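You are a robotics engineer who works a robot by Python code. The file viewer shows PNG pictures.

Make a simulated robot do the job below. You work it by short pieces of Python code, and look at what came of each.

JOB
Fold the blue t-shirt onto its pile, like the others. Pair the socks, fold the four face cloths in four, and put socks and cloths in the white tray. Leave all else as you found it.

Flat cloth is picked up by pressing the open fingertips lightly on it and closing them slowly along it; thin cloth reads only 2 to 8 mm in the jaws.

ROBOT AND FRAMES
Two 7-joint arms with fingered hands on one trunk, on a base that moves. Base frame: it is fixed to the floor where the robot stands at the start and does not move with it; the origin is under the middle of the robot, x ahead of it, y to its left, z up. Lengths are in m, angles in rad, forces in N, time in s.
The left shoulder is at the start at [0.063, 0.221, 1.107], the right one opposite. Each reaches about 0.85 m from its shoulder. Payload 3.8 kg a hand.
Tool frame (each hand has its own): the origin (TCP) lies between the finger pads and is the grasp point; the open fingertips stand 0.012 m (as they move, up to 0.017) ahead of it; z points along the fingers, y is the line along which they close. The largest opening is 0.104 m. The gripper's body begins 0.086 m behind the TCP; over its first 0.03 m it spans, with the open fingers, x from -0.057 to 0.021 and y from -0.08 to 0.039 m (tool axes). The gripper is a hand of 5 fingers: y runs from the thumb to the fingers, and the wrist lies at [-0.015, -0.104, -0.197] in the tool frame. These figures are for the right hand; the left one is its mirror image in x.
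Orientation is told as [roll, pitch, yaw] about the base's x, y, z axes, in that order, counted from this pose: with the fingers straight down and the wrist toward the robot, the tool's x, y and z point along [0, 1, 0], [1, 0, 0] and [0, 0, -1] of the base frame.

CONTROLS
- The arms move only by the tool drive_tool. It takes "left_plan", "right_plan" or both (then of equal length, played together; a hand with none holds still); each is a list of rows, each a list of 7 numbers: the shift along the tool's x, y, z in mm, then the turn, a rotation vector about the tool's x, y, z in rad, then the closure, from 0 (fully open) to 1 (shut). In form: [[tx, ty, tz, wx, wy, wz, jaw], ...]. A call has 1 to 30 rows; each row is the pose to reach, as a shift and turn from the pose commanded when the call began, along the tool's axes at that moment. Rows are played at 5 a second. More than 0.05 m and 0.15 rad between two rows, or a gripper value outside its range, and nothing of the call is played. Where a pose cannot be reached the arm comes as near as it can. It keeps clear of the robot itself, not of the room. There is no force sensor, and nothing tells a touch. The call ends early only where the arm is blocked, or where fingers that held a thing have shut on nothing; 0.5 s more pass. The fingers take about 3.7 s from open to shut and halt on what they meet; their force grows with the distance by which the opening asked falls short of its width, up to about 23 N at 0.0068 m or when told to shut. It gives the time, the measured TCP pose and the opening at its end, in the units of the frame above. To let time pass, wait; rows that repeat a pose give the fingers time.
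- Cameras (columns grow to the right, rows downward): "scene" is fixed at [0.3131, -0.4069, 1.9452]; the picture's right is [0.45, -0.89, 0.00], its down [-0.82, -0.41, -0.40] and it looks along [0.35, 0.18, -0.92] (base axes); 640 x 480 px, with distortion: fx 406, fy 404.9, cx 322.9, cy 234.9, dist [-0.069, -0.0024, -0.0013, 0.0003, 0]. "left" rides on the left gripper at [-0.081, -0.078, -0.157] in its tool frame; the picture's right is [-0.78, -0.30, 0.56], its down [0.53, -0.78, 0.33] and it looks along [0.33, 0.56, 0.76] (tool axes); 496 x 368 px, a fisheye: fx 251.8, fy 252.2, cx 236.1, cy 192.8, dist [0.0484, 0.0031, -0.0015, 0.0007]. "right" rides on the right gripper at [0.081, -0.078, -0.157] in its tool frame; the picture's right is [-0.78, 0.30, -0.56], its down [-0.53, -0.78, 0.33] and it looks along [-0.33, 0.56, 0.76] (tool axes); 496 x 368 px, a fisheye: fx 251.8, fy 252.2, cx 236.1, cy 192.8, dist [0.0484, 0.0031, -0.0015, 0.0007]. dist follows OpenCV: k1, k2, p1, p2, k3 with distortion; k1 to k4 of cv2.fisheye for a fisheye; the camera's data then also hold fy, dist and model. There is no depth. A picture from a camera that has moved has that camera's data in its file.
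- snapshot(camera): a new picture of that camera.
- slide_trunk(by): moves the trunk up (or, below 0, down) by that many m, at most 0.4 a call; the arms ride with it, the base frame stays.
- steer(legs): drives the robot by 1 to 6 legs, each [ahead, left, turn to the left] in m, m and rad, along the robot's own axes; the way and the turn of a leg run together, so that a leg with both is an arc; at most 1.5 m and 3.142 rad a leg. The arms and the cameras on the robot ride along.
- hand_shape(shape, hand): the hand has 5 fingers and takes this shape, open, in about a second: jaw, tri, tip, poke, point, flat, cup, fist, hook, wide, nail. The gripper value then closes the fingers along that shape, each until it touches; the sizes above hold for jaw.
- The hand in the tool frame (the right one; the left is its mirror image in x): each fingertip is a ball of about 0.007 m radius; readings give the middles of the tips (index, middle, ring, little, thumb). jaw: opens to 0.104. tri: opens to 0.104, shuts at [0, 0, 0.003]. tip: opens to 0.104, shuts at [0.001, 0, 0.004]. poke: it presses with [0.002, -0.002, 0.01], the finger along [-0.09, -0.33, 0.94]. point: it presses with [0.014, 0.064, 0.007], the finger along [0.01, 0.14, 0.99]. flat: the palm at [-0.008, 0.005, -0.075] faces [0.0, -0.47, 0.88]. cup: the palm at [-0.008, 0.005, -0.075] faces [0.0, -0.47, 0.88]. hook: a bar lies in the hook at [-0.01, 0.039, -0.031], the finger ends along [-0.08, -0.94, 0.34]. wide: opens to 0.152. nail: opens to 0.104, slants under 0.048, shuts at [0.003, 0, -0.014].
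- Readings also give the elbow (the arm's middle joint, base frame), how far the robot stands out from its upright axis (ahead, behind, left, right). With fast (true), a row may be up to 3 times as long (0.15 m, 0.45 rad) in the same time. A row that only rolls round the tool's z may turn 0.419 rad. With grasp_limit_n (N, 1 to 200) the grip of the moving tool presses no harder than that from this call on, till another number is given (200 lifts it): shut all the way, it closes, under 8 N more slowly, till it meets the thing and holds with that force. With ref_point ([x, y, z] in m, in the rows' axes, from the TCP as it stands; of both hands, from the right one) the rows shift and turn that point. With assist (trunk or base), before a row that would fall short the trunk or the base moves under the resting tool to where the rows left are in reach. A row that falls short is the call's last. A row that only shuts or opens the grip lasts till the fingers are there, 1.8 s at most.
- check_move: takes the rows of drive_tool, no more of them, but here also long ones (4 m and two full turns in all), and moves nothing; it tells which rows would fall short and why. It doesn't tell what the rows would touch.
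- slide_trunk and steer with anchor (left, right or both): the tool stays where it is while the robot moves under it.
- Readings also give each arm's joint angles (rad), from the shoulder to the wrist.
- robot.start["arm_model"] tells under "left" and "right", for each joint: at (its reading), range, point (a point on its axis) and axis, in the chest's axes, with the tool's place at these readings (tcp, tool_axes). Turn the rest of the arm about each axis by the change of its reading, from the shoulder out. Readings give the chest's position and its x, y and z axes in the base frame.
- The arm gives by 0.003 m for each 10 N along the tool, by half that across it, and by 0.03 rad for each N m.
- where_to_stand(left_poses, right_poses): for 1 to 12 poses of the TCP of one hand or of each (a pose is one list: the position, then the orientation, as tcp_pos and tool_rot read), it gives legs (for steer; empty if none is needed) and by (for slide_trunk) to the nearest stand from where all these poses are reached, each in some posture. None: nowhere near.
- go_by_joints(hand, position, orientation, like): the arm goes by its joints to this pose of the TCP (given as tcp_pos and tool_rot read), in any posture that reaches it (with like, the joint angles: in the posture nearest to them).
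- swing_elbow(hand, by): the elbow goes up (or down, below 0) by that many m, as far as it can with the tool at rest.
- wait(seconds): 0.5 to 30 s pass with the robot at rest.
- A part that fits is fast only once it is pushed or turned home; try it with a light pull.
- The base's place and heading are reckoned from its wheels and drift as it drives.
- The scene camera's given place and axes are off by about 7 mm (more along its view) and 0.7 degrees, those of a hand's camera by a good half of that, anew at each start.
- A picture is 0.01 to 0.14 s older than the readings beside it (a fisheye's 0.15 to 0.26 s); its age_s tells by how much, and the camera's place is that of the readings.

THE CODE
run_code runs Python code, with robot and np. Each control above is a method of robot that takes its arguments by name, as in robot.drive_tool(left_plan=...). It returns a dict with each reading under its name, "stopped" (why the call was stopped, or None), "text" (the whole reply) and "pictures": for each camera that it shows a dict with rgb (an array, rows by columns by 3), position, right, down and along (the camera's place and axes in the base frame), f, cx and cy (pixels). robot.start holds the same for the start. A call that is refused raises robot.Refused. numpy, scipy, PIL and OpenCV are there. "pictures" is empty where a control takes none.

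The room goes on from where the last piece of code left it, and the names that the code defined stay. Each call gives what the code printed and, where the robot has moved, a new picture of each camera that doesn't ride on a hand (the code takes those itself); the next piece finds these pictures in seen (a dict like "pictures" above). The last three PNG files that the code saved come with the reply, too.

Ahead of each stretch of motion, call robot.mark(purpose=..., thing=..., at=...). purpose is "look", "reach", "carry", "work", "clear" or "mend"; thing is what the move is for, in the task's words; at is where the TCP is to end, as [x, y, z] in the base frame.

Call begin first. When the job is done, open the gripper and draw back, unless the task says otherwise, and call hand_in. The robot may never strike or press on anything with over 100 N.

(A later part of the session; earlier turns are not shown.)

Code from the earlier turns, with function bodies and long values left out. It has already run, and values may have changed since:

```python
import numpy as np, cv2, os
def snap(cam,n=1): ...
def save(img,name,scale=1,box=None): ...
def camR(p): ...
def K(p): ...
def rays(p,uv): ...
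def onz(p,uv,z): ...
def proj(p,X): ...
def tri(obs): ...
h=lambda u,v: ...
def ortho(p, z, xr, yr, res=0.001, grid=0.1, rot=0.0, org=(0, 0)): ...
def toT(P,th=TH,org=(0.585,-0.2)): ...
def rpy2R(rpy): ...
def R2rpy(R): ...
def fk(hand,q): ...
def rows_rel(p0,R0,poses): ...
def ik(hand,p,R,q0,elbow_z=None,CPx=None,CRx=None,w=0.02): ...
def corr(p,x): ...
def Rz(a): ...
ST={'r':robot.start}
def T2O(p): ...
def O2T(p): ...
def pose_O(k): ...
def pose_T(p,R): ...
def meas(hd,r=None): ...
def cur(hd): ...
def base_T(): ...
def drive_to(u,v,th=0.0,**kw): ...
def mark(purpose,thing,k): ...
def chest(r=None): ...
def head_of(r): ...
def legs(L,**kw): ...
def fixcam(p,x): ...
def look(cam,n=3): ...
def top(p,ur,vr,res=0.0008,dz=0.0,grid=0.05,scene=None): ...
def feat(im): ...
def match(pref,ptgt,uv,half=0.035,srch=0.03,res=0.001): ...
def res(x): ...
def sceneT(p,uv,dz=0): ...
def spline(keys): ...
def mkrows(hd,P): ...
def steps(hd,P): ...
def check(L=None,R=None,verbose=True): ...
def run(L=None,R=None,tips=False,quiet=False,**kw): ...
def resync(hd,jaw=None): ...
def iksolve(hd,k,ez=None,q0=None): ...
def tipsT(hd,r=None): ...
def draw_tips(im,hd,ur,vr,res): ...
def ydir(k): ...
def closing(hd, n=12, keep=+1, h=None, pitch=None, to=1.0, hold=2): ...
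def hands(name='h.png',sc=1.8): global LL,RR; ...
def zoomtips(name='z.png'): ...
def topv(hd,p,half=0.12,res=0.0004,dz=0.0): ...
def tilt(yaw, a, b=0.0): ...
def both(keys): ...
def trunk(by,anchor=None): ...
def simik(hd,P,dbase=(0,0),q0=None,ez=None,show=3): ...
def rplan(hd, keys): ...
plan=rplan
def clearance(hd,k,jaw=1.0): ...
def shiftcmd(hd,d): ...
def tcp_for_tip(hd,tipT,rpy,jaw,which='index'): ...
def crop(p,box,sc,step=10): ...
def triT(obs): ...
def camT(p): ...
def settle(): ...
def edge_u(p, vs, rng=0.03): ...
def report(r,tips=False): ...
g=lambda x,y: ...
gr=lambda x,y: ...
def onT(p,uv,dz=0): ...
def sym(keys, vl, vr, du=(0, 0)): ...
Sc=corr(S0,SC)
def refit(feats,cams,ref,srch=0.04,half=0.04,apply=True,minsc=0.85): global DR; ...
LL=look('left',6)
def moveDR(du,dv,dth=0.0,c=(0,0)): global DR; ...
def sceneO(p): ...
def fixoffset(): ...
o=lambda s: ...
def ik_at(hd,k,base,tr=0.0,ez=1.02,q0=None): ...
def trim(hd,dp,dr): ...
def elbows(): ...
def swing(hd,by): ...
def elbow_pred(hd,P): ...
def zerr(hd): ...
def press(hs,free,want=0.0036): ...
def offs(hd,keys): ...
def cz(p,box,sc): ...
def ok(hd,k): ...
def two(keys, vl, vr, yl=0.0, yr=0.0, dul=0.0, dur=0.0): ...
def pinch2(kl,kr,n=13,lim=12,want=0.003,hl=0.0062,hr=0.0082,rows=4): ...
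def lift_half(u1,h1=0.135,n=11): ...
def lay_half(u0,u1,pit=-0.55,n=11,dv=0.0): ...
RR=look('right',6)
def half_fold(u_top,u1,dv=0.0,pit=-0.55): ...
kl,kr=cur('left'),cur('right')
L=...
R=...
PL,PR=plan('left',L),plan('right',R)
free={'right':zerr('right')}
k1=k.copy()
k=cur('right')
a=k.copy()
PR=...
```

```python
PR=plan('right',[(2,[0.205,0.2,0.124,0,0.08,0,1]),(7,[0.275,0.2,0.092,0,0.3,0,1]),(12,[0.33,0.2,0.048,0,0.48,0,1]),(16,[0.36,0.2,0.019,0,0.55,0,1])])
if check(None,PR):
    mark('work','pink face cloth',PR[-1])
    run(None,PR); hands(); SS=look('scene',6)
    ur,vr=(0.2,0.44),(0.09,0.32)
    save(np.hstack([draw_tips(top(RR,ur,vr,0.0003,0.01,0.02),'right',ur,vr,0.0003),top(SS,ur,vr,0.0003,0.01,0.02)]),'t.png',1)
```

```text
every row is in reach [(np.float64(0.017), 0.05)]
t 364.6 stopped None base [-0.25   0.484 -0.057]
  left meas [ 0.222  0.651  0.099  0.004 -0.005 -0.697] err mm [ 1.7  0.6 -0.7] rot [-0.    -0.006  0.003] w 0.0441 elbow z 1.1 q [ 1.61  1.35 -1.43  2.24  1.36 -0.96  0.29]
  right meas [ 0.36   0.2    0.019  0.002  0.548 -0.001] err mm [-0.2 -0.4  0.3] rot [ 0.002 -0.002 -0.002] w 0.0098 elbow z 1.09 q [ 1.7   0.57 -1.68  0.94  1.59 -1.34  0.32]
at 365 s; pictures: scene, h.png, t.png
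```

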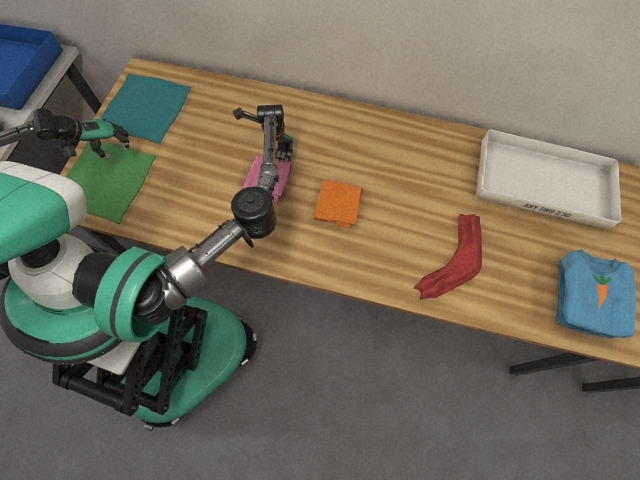

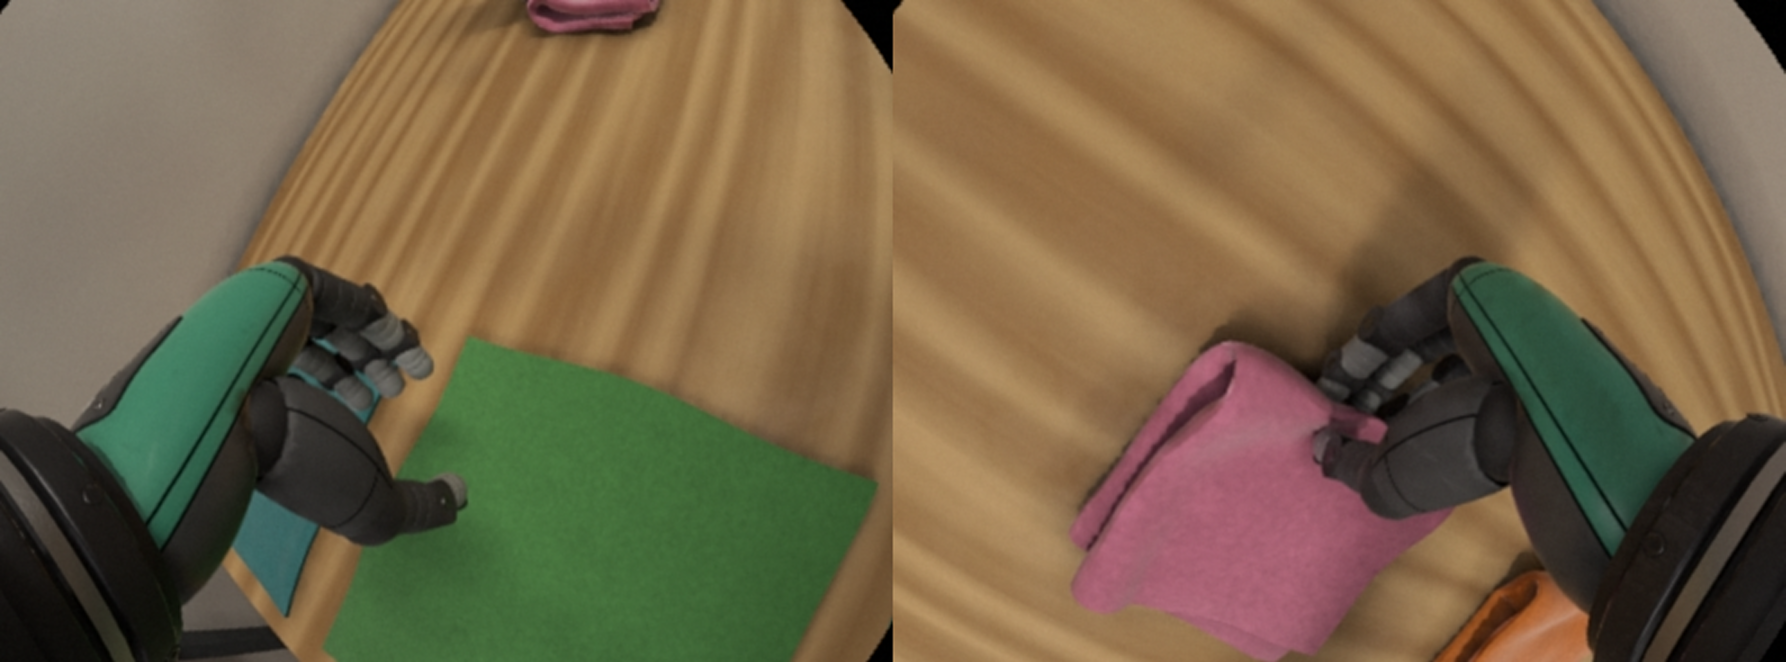

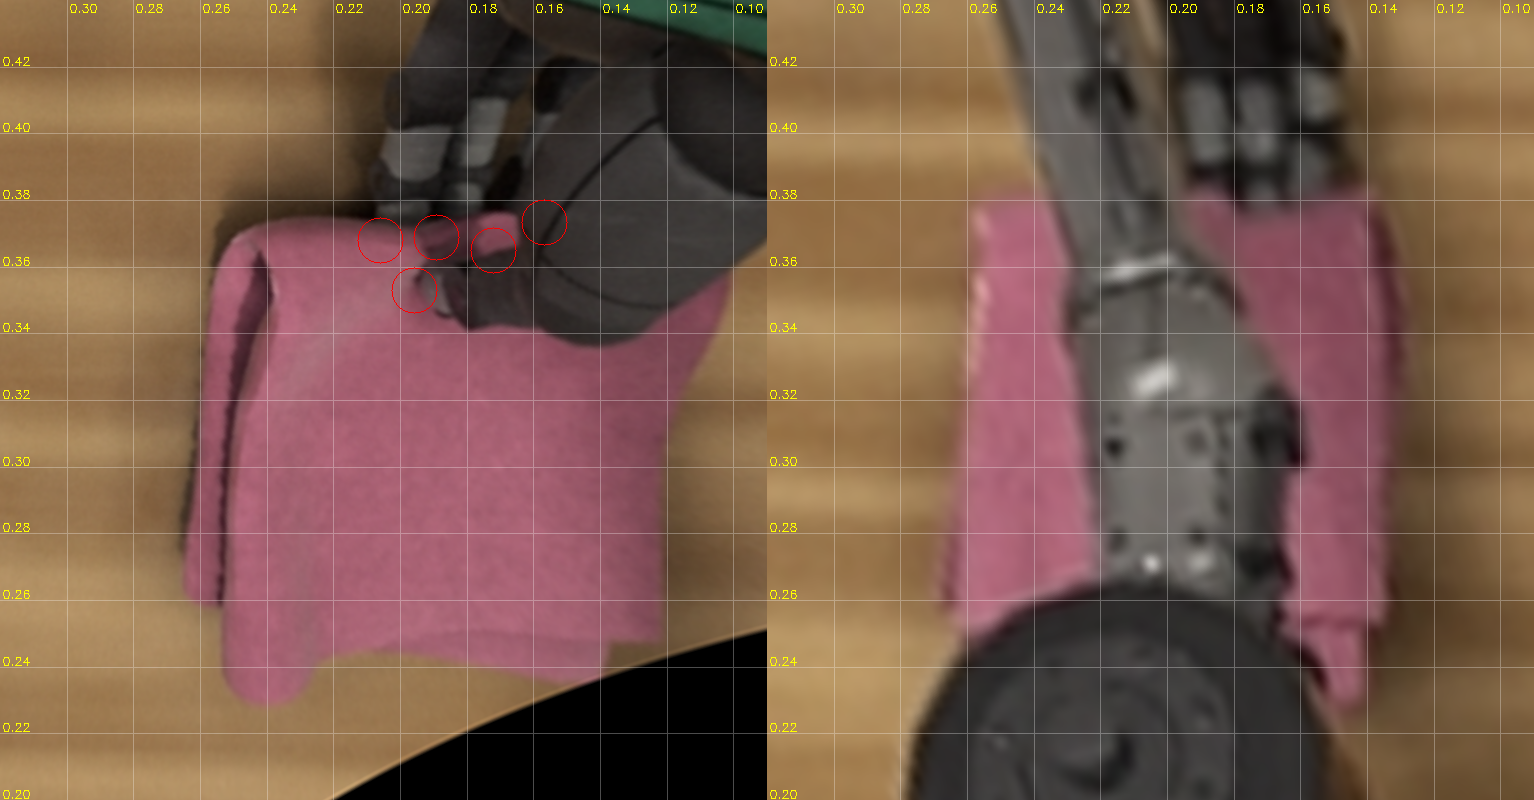

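```python
R=[(7,[0.364,0.2,0.0315,0,0.53,0,0.6]),(9,[0.377,0.2,0.036,0,0.46,0,0.56]),(12,[0.38,0.21,0.085,0,0.3,0.05,0.56]),(22,[0.22,0.39,0.10,0,0.0,0.7,0.56])]
PR=plan('right',R)
if check(None,PR):
    mark('reach','green face cloth',[0.17,0.61,0.03])
    run(None,PR); hands(); SS=look('scene',6)
    save(np.hstack([cz(SS,(0,0,160,200),4),cz(SS,(220,125,380,325),4)]),'z.png',1)
```

```text
every row is in reach [(np.float64(0.035), 0.095)]
t 369.5 stopped None base [-0.25   0.484 -0.057]
  left meas [ 0.222  0.651  0.099  0.002 -0.005 -0.697] err mm [ 1.8  0.6 -1.1] rot [-0.002 -0.005  0.003] w 0.0441 elbow z 1.1 q [ 1.6   1.35 -1.43  2.23  1.36 -0.95  0.29]
  right meas [ 0.221  0.39   0.1   -0.002  0.     0.695] err mm [0.7 0.1 0. ] rot [-0.002 -0.001 -0.005] w 0.0452 elbow z 1.11 q [ 1.8   0.95 -1.63  2.13  1.26 -0.96  0.53]
at 370 s; pictures: scene, h.png, z.png
```

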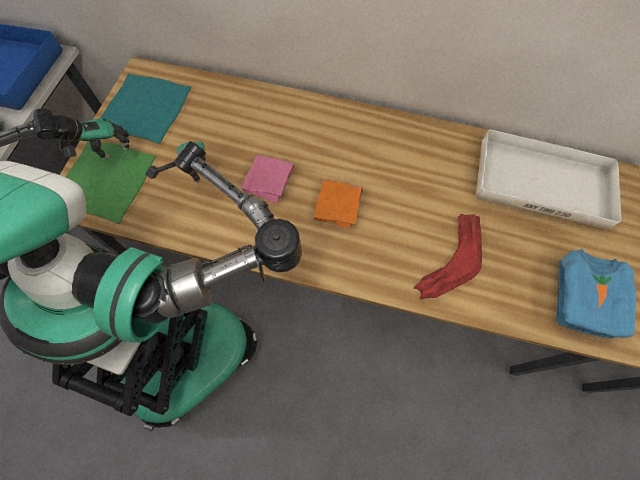

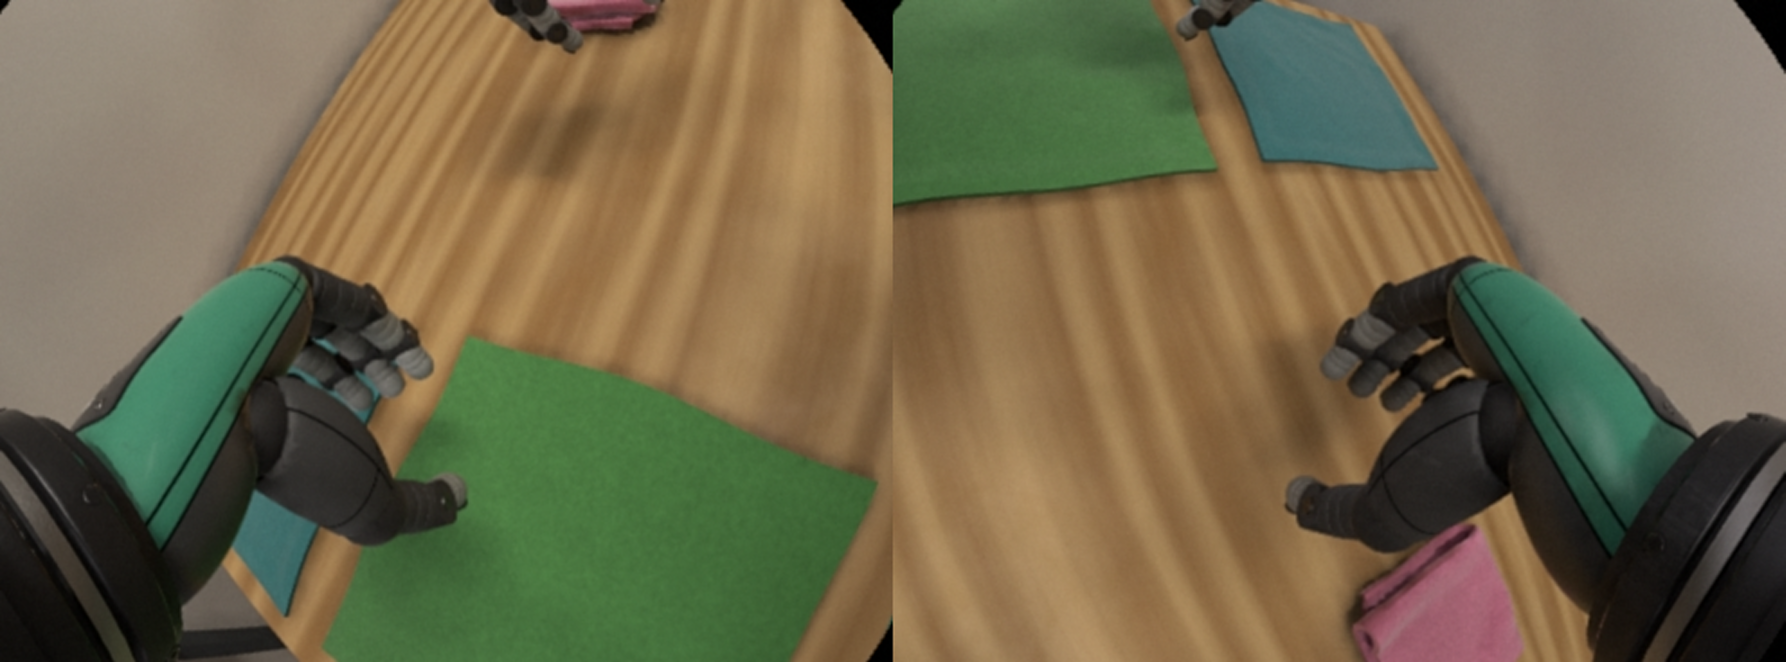

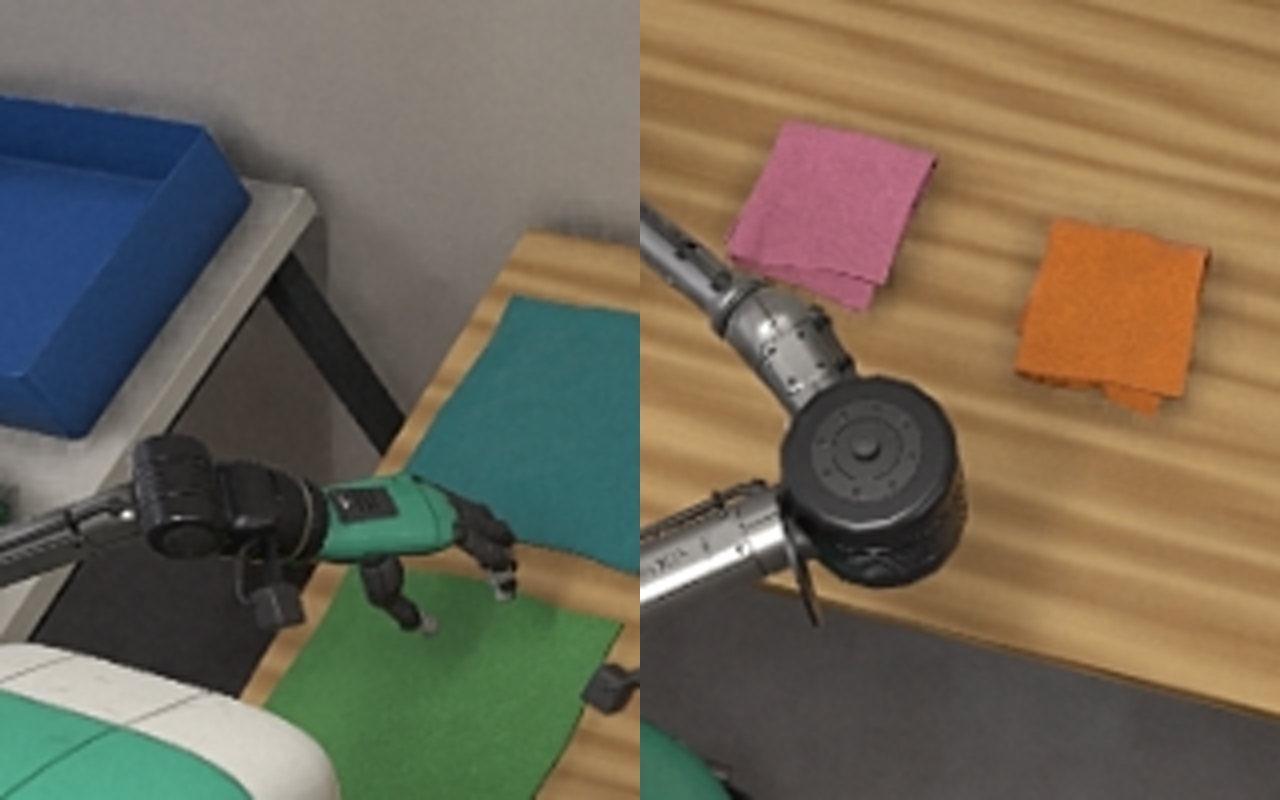

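```python
for dz in (-0.1,-0.05,0,0.05,0.1,0.15):
    print(dz,sceneT(SS,[(76,47),(0,160),(51,31.5),(7,94),(20,109),(1,125)],dz).round(3).tolist())
print(elbows())
for base in ([-0.25,0.66,0.0],[-0.24,0.68,0.0],[-0.24,0.64,0.1]):
    print(base)
    for hd,k in (('left',[0.48,0.83,0.008,0,0,0,0.5]),('right',[0.48,0.61,0.008,0,0,0,0.5]),('left',[0.17,0.83,0.008,0,0,0,0.5]),('right',[0.17,0.61,0.008,0,0,0,0.5]),('left',[0.28,0.72,0.01,0,0,-1.57,0.5]),('right',[0.28,0.45,0.01,0,0,1.57,0.5])):
        q0=np.array(ST['r'][hd+'_joint angles'])
        print('  ',hd,k[:2],k[5],ik_at(hd,k,base,0.0,1.05,q0))
```

```text
-0.1 [[0.783, 1.234], [0.186, 1.229], [0.847, 1.404], [0.477, 1.392], [0.421, 1.289], [0.331, 1.323]]
-0.05 [[0.739, 1.178], [0.166, 1.174], [0.8, 1.341], [0.445, 1.331], [0.391, 1.231], [0.305, 1.264]]
0 [[0.694, 1.123], [0.146, 1.119], [0.753, 1.279], [0.413, 1.269], [0.361, 1.173], [0.279, 1.205]]
0.05 [[0.65, 1.068], [0.125, 1.064], [0.706, 1.217], [0.381, 1.207], [0.331, 1.116], [0.253, 1.146]]
0.1 [[0.605, 1.012], [0.105, 1.009], [0.659, 1.155], [0.349, 1.145], [0.302, 1.058], [0.227, 1.087]]
0.15 [[0.561, 0.957], [0.085, 0.953], [0.612, 1.092], [0.317, 1.083], [0.272, 1.001], [0.201, 1.028]]
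{'left': array([-0.069,  0.975,  0.29 ]), 'right': array([-0.019,  0.029,  0.305])}
[-0.25, 0.66, 0.0]
   left [0.48, 0.83] 0 (array([ 1.54,  0.47, -1.46,  1.01,  1.  , -0.94,  0.69]), np.float64(0.0), np.float64(0.0), array([0.08, 0.99, 0.24]))
   right [0.48, 0.61] 0 (array([ 1.55,  0.17, -1.48,  0.83,  0.92, -0.99,  0.82]), np.float64(0.0), np.float64(0.0), array([0.1 , 0.42, 0.24]))
   left [0.17, 0.83] 0 (array([ 1.28,  1.21, -1.45,  2.44,  0.59, -1.31,  1.35]), np.float64(0.0), np.float64(0.0), array([-0.07,  1.14,  0.24]))
   right [0.17, 0.61] 0 (array([ 1.53,  0.72, -1.69,  2.29,  0.62, -1.52,  1.64]), np.float64(0.0), np.float64(0.0), array([0.05, 0.27, 0.24]))
   left [0.28, 0.72] -1.57 (array([ 1.51,  0.69, -1.49,  1.51,  1.88, -1.04, -0.91]), np.float64(0.0), np.float64(0.0), array([0.05, 1.04, 0.24]))
   right [0.28, 0.45] 1.57 (array([ 1.42,  0.97, -1.36,  1.48,  1.99, -1.21, -1.21]), np.float64(0.0), np.float64(0.0), array([-0.01,  0.22,  0.24]))
[-0.24, 0.68, 0.0]
   left [0.48, 0.83] 0 (array([ 1.54,  0.47, -1.47,  1.08,  0.97, -0.97,  0.76]), np.float64(0.0), np.float64(0.0), array([0.09, 1.01, 0.24]))
   right [0.48, 0.61] 0 (array([ 1.55,  0.27, -1.49,  0.97,  0.92, -1.01,  0.86]), np.float64(0.0), np.float64(0.0), array([0.11, 0.41, 0.24]))
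   left [0.17, 0.83] 0 (array([ 1.36,  1.14, -1.54,  2.46,  0.57, -1.36,  1.42]), np.float64(0.0), np.float64(0.0), array([-0.04,  1.15,  0.24]))
   right [0.17, 0.61] 0 (array([ 1.52,  0.81, -1.69,  2.36,  0.6 , -1.51,  1.62]), np.float64(0.0), np.float64(0.0), array([0.04, 0.27, 0.24]))
   left [0.28, 0.72] -1.57 (array([ 1.52,  0.66, -1.51,  1.54,  1.85, -1.01, -0.84]), np.float64(0.0), np.float64(0.0), array([0.06, 1.06, 0.24]))
   right [0.28, 0.45] 1.57 (array([ 1.39,  1.02, -1.33,  1.51,  1.99, -1.22, -1.24]), np.float64(0.0), np.float64(0.0), array([-0.01,  0.22,  0.24]))
[-0.24, 0.64, 0.1]
   left [0.48, 0.83] 0 (array([ 1.55,  0.35, -1.46,  0.92,  1.04, -0.91,  0.6 ]), np.float64(0.0), np.float64(0.0), array([0.07, 0.97, 0.24]))
   right [0.48, 0.61] 0 (array([ 1.55,  0.36, -1.5 ,  1.07,  0.88, -1.06,  0.97]), np.float64(0.0), np.float64(0.0), array([0.13, 0.38, 0.24]))
   left [0.17, 0.83] 0 (array([ 1.34,  1.15, -1.5 ,  2.4 ,  0.61, -1.26,  1.28]), np.float64(0.0), np.float64(0.0), array([-0.09,  1.13,  0.24]))
   right [0.17, 0.61] 0 (array([ 1.53,  0.77, -1.7 ,  2.36,  0.61, -1.59,  1.74]), np.float64(0.0), np.float64(0.0), array([0.09, 0.27, 0.24]))
   left [0.28, 0.72] -1.57 (array([ 1.53,  0.59, -1.51,  1.45,  1.91, -1.06, -0.97]), np.float64(0.0), np.float64(0.0), array([0.04, 1.03, 0.24]))
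   right [0.28, 0.45] 1.57 (array([ 1.3 ,  1.13, -1.26,  1.64,  1.96, -1.16, -1.13]), np.float64(0.0), np.float64(0.0), array([0.01, 0.19, 0.24]))
at 370 s; pictures: none, as the robot has not moved
```

```python
mark('reach','green face cloth',[0.17,0.83,0.03])
drive_to(-0.25,0.645,0.02)
hands()
feats=[(0.297,0.59),(0.04,0.594),(0.346,0.595),(0.347,0.853),(0.30,0.848),(0.61,0.59),(0.612,0.848),(0.038,0.853)]
refit(feats,[LL,RR],Sc,srch=0.04,half=0.035,apply=False,minsc=0.8)
ur,vr=(0.0,0.66),(0.54,0.9)
save(np.hstack([top(LL,ur,vr,0.0007,0.003,0.05),top(RR,ur,vr,0.0007,0.003,0.05),top(Sc,ur,vr,0.0007,0.003,0.05)]),'t.png',1)
```

```text
t 371.4 stopped None base [-0.25   0.65   0.024]
  left meas [ 0.208  0.851  0.099  0.002 -0.005 -0.62 ] err mm [ 1.9  0.6 -1. ] rot [-0.001 -0.005  0.003] w 0.0441 elbow z 1.1 q [ 1.6   1.35 -1.43  2.23  1.36 -0.95  0.29]
  right meas [ 0.226  0.591  0.1   -0.002  0.002  0.772] err mm [ 0.7 -0.   0.4] rot [-0.003  0.    -0.005] w 0.0452 elbow z 1.11 q [ 1.8   0.95 -1.63  2.13  1.26 -0.96  0.53]
(0.297, 0.59) [ 0.9 -3.8] 0.97
(0.346, 0.595) [-1.3 -2.5] 0.97
(0.61, 0.59) [2.2 0.8] 0.98
(0.297, 0.59) [3.5 1.2] 0.92
(0.347, 0.853) [0.  4.9] 0.94
(0.3, 0.848) [1.4 3.6] 0.92
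(0.612, 0.848) [8.8 9.9] 0.97
fit [0.002 0.002 0.002]
at 371 s; pictures: scene, h.png, t.png
```

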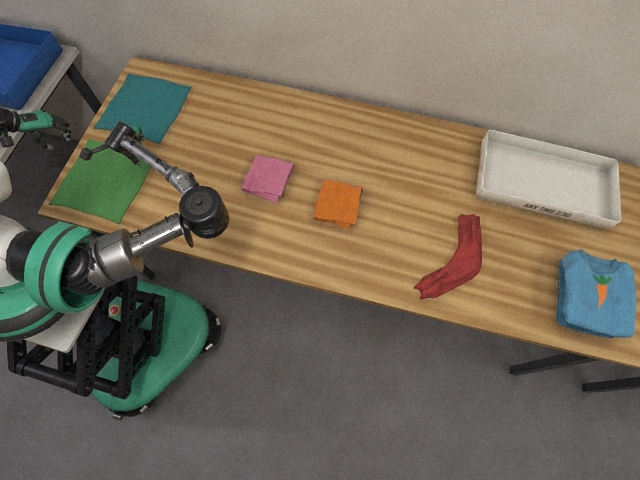

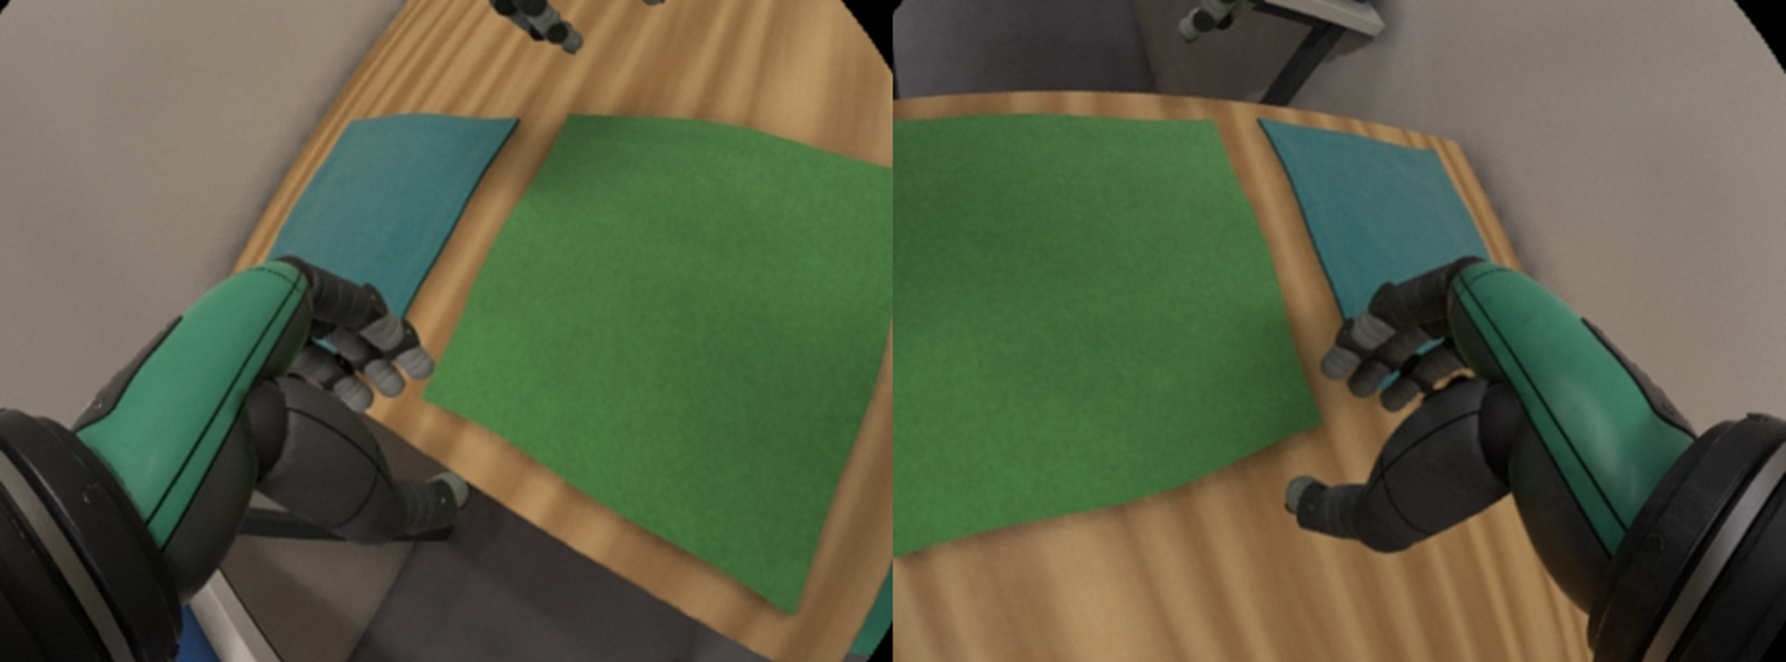

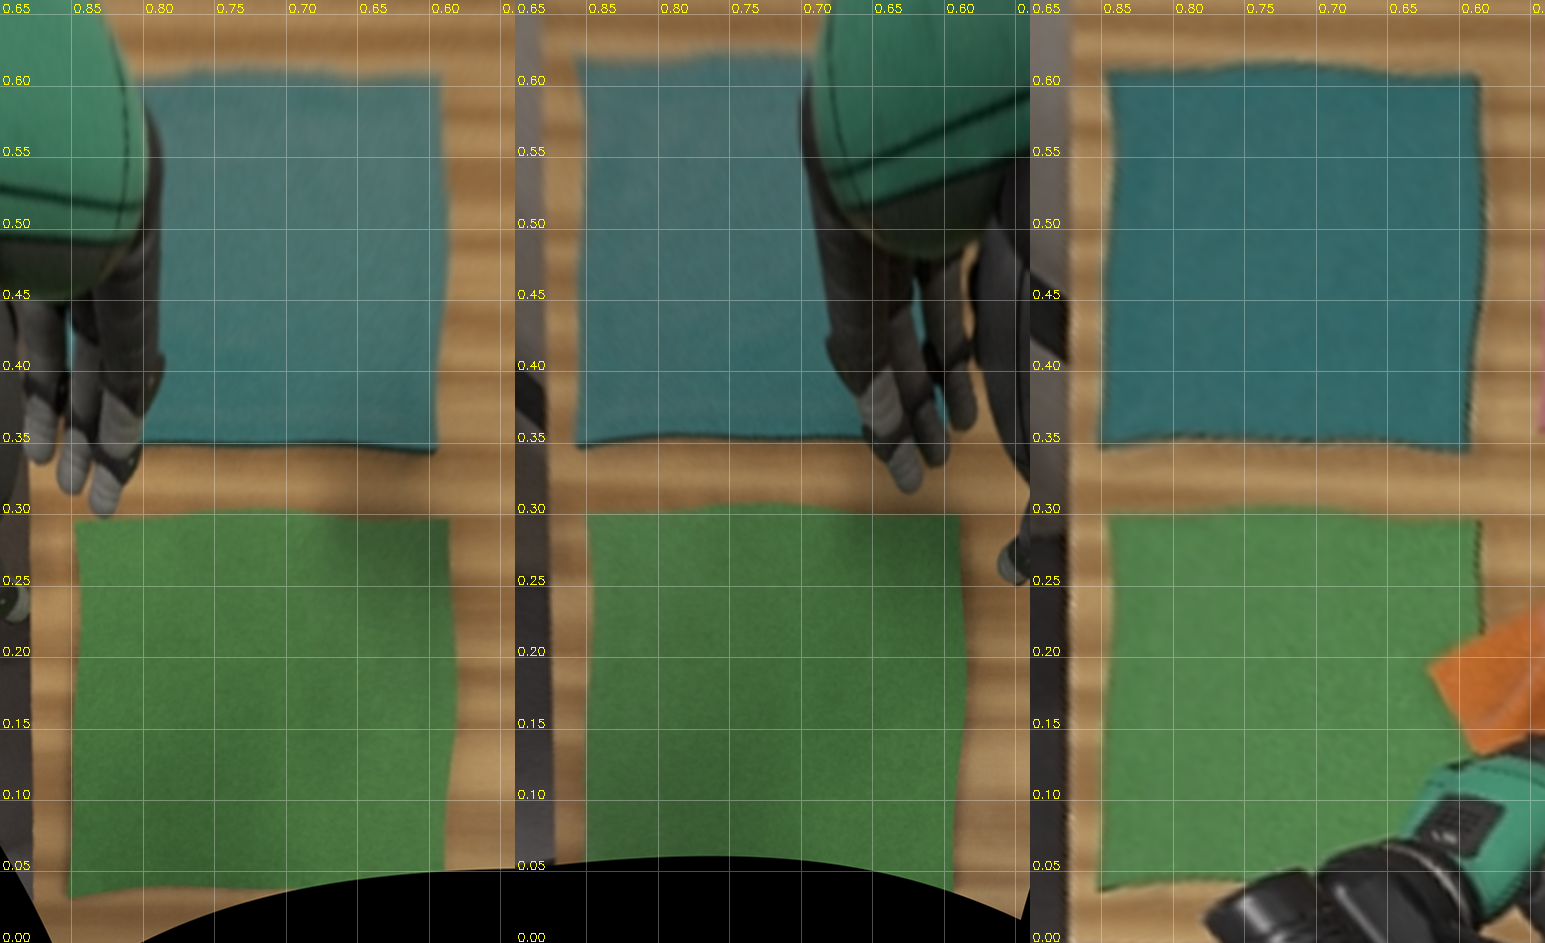

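```python
kl=[0.166,0.826,0.03,0,0.005,-0.05,0.56]; kr=[0.168,0.607,0.032,0,0.005,0.04,0.56]
PL=plan('left',[(5,[0.185,0.832,0.06,0,0.005,-0.25,0.56]),(9,kl)]); PR=plan('right',[(5,[0.19,0.6,0.06,0,0.005,0.3,0.56]),(9,kr)])
a=np.array(kl); a[2]=0.006; b=np.array(kr); b[2]=0.008
if check(np.vstack([PL,a]),np.vstack([PR,b])):
    print(elbow_pred('left',PL),elbow_pred('right',PR))
    mark('reach','green face cloth',a)
    run(PL,PR,quiet=True)
    pinch2(kl,kr,hr=0.0088,hl=0.0058,rows=3)
    hands()
```

```text
every row is in reach [(np.float64(0.024), 0.097), (np.float64(0.024), 0.124)]
(array([-0.08,  1.14,  0.26]), array([-0.08,  1.14,  0.26])) (array([0.06, 0.26, 0.27]), array([0.06, 0.26, 0.27]))
{'left': (array([0.169, 0.825, 0.008]), np.float64(0.0026)), 'right': (array([0.169, 0.605, 0.012]), np.float64(0.0026))}
pressed {'left': (np.float64(0.0079), np.float64(0.0026)), 'right': (np.float64(0.0117), np.float64(0.0026))}
t 380.1 stopped None base [-0.25   0.649  0.024]
  left meas [ 0.169  0.824  0.008 -0.003 -0.009 -0.055] err mm [ 2.9 -2.1  1.8] rot [-0.004 -0.014 -0.005] w 0.0104 elbow z 1.06 q [ 1.37  1.22 -1.56  2.42  0.59 -1.21  1.31]
    tips [[-0.0061, 0.0115, 0.004], [0.0103, 0.0122, 0.0037], [0.0275, 0.0062, 0.0001], [0.0428, 0.0091, -0.0122], [-0.0015, -0.0073, 0.0002]]
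  right meas [0.169 0.606 0.011 0.002 0.    0.036] err mm [ 1.2 -1.3  2.2] rot [ 0.002 -0.005 -0.004] w 0.0123 elbow z 1.07 q [ 1.6   0.72 -1.76  2.3   0.64 -1.47  1.67]
    tips [[0.006, 0.0121, 0.0032], [-0.0101, 0.0129, 0.0031], [-0.027, 0.0087, 0.0011], [-0.0421, 0.0121, -0.0121], [0.0009, -0.0059, -0.0002]]
at 380 s; pictures: scene, h.png
```

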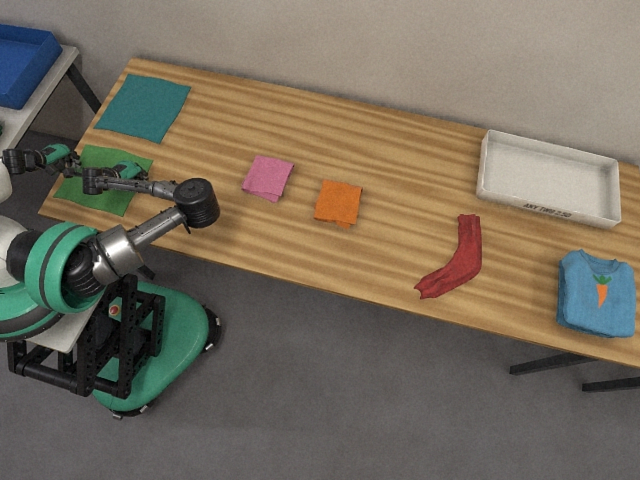

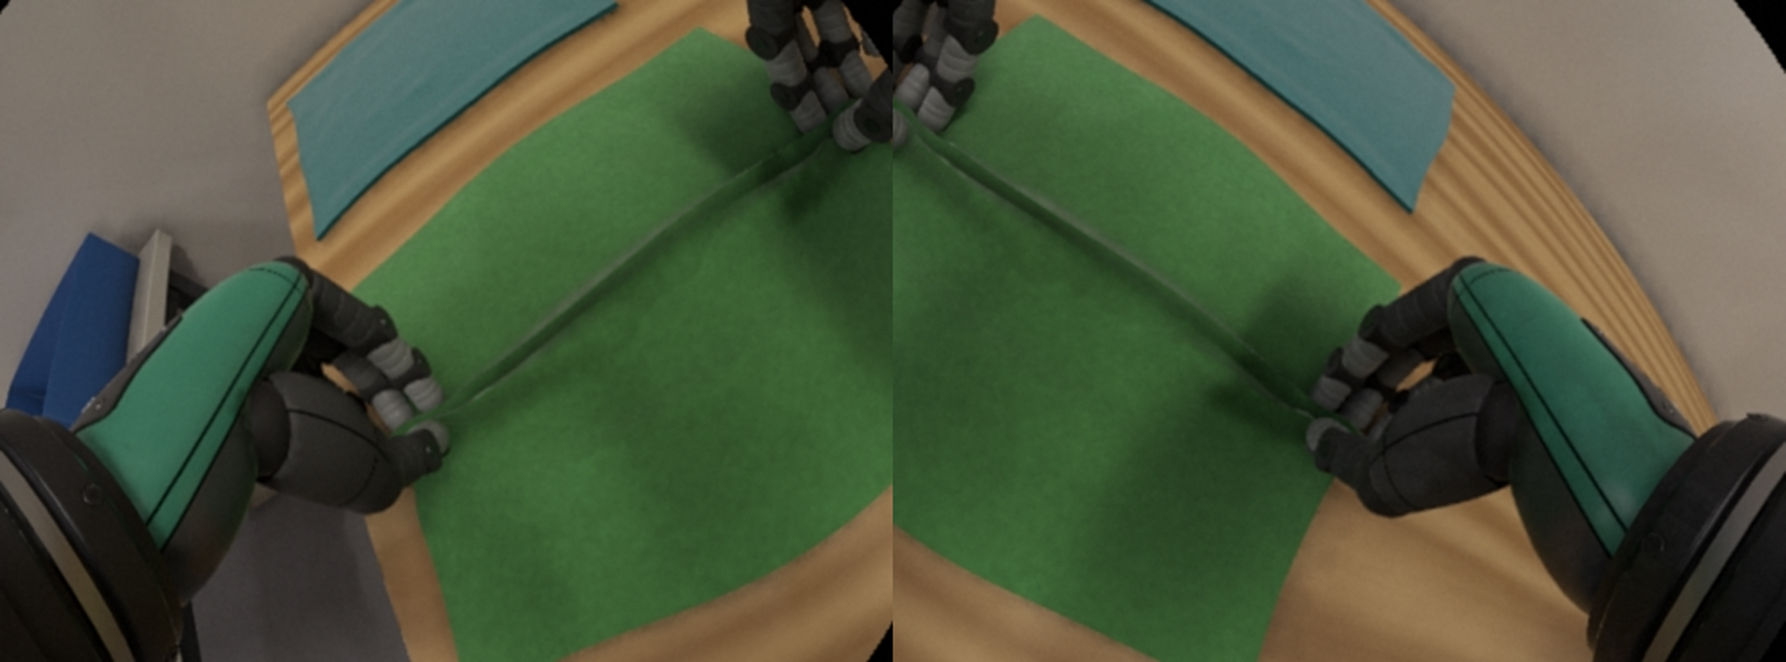

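```python
out=[]; dv=-0.272; pit=-0.55; u1=0.23
for hd in ('left','right'):
    k=cur(hd); dz=0.0 if hd=='left' else 0.002; yw=-0.05 if hd=='left' else 0.03
    f=lambda u,z,p,s:[u,k[1]+dv*s,z+dz]+tilt(yw,-p)+[1]
    a=k.copy(); a[2]+=0.007
    out.append([(2,a),(7,f(0.21,0.095,0,0.1)),(12,f(0.30,0.138,-0.05,0.55)),(18,f(0.395,0.135,-0.1,0.98)),(22,f(u1+0.10,0.103,-0.22,1)),(26,f(u1+0.046,0.054,pit*0.75,1)),(30,f(u1,0.0135,pit,1))])
PL,PR=plan('left',out[0]),plan('right',out[1])
if check(PL,PR):
    print(elbow_pred('left',PL),elbow_pred('right',PR))
    mark('work','green face cloth',PL[-1])
    run(PL,PR); hands(); SS=look('scene',6)
    save(top(SS,(0.14,0.42),(0.24,0.62),0.0004,0.006,0.02),'t.png',1)
```

```text
every row is in reach [(np.float64(0.036), 0.052), (np.float64(0.036), 0.052)]
(array([0.09, 0.89, 0.22]), array([0.09, 0.89, 0.22])) (array([0.06, 0.26, 0.26]), array([-0.18,  0.13,  0.29]))
t 386.5 stopped None base [-0.25   0.649  0.024]
  left meas [ 0.232  0.553  0.014  0.029 -0.557 -0.059] err mm [ 2.4 -1.3  0. ] rot [-0.002 -0.008 -0.002] w 0.0074 elbow z 1.03 q [ 1.51  0.12 -1.91  1.87  0.05 -1.67  1.87]
  right meas [ 0.23   0.333  0.017 -0.012 -0.553  0.024] err mm [-0.2 -1.9  1.4] rot [ 0.006 -0.003 -0.008] w 0.0089 elbow z 1.1 q [ 1.36  1.67 -1.84  2.33 -0.45 -0.71  1.89]
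at 387 s; pictures: scene, h.png, t.png
```

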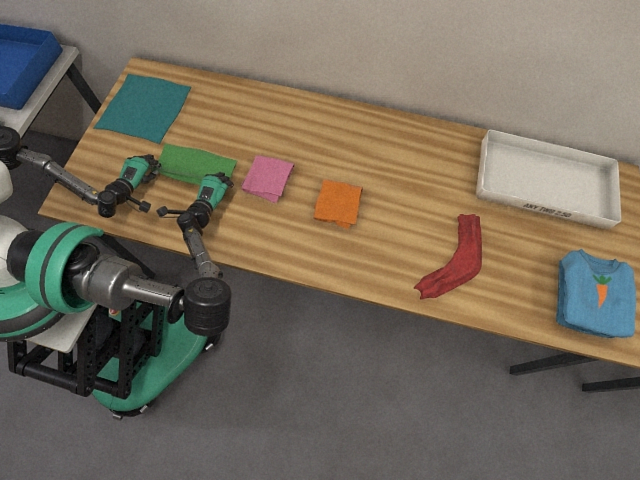

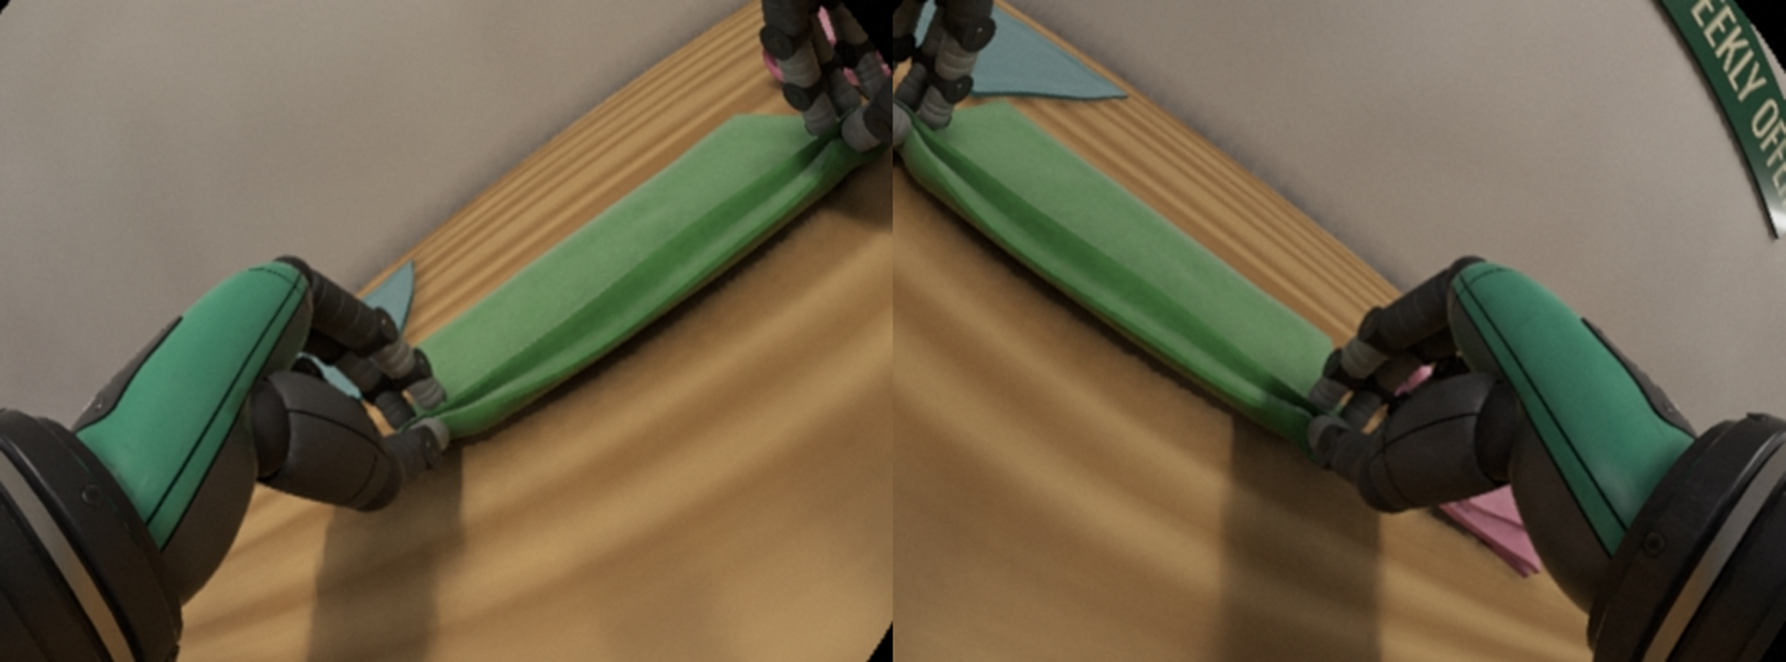

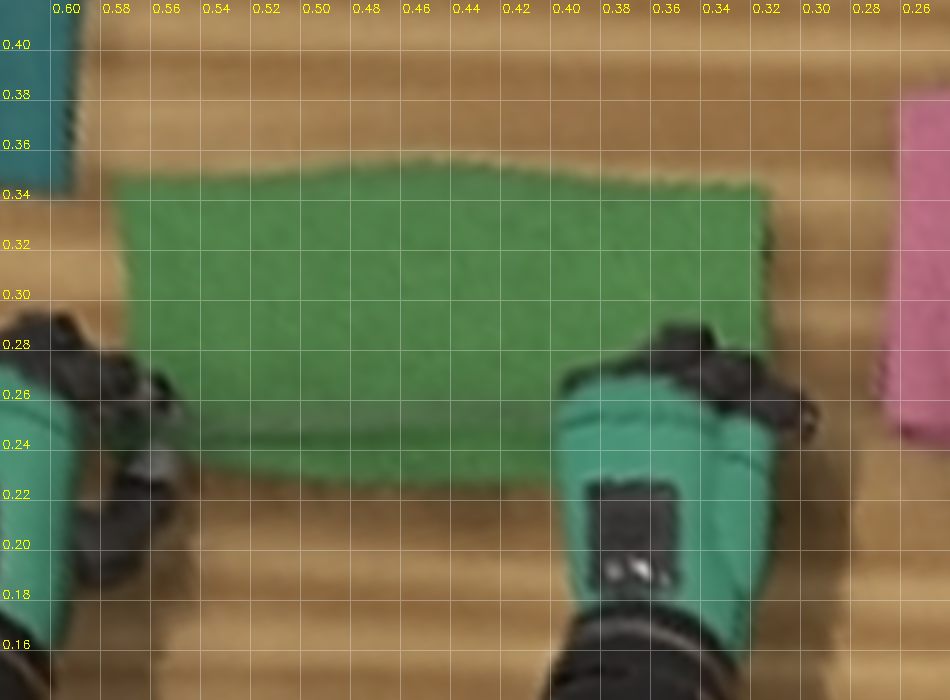

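```python
kl,kr=cur('left'),cur('right')
tl=[0.478,0.827,0.032,0,0.005,-0.03,0.56]; tr=[0.477,0.609,0.034,0,0.005,0.03,0.56]
L=[(6,[0.222,kl[1],0.0225]+tilt(-0.05,0.55)+[0.68]),(10,[0.215,kl[1]+0.01,0.068]+tilt(-0.05,0.33)+[0.58]),(16,[0.35,0.71,0.085]+tilt(-0.03,0.1)+[0.56]),(22,tl)]
R=[(6,[0.223,kr[1],0.0245]+tilt(0.03,0.55)+[0.68]),(10,[0.216,kr[1]+0.008,0.07]+tilt(0.05,0.33)+[0.58]),(16,[0.35,0.49,0.087]+tilt(0.03,0.1)+[0.56]),(22,tr)]
PL,PR=plan('left',L),plan('right',R)
a=np.array(tl); a[2]=0.006; b=np.array(tr); b[2]=0.008
if check(np.vstack([PL,a]),np.vstack([PR,b])):
    print(elbow_pred('left',PL),elbow_pred('right',PR))
    mark('reach','teal face cloth',a)
    run(PL,PR); hands()
    ur,vr=(0.32,0.66),(0.55,0.89)
    save(np.hstack([draw_tips(top(LL,ur,vr,0.0004,0.003,0.02),'left',ur,vr,0.0004),draw_tips(top(RR,ur,vr,0.0004,0.003,0.02),'right',ur,vr,0.0004)]),'t.png',1)
    SS=look('scene',6); save(cz(SS,(140,125,260,205),8),'z.png',1)
```

```text
every row is in reach [(np.float64(0.043), 0.073), (np.float64(0.043), 0.073)]
(array([0.09, 0.89, 0.22]), array([0.08, 0.98, 0.25])) (array([0.11, 0.4 , 0.25]), array([0.11, 0.4 , 0.25]))
t 391.3 stopped None base [-0.25   0.649  0.024]
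  left meas [ 0.48   0.826  0.033 -0.002 -0.003 -0.033] err mm [ 2.4 -0.9  0.6] rot [-0.002 -0.008 -0.003] w 0.0452 elbow z 1.06 q [ 1.58  0.46 -1.48  1.    1.08 -0.94  0.61]
  right meas [ 0.477  0.606  0.035 -0.002  0.007  0.022] err mm [ 0.3 -2.6  0.5] rot [-0.002  0.002 -0.008] w 0.0449 elbow z 1.06 q [ 1.58  0.22 -1.46  0.9   0.94 -1.04  0.82]
at 391 s; pictures: scene, h.png, t.png, z.png
```

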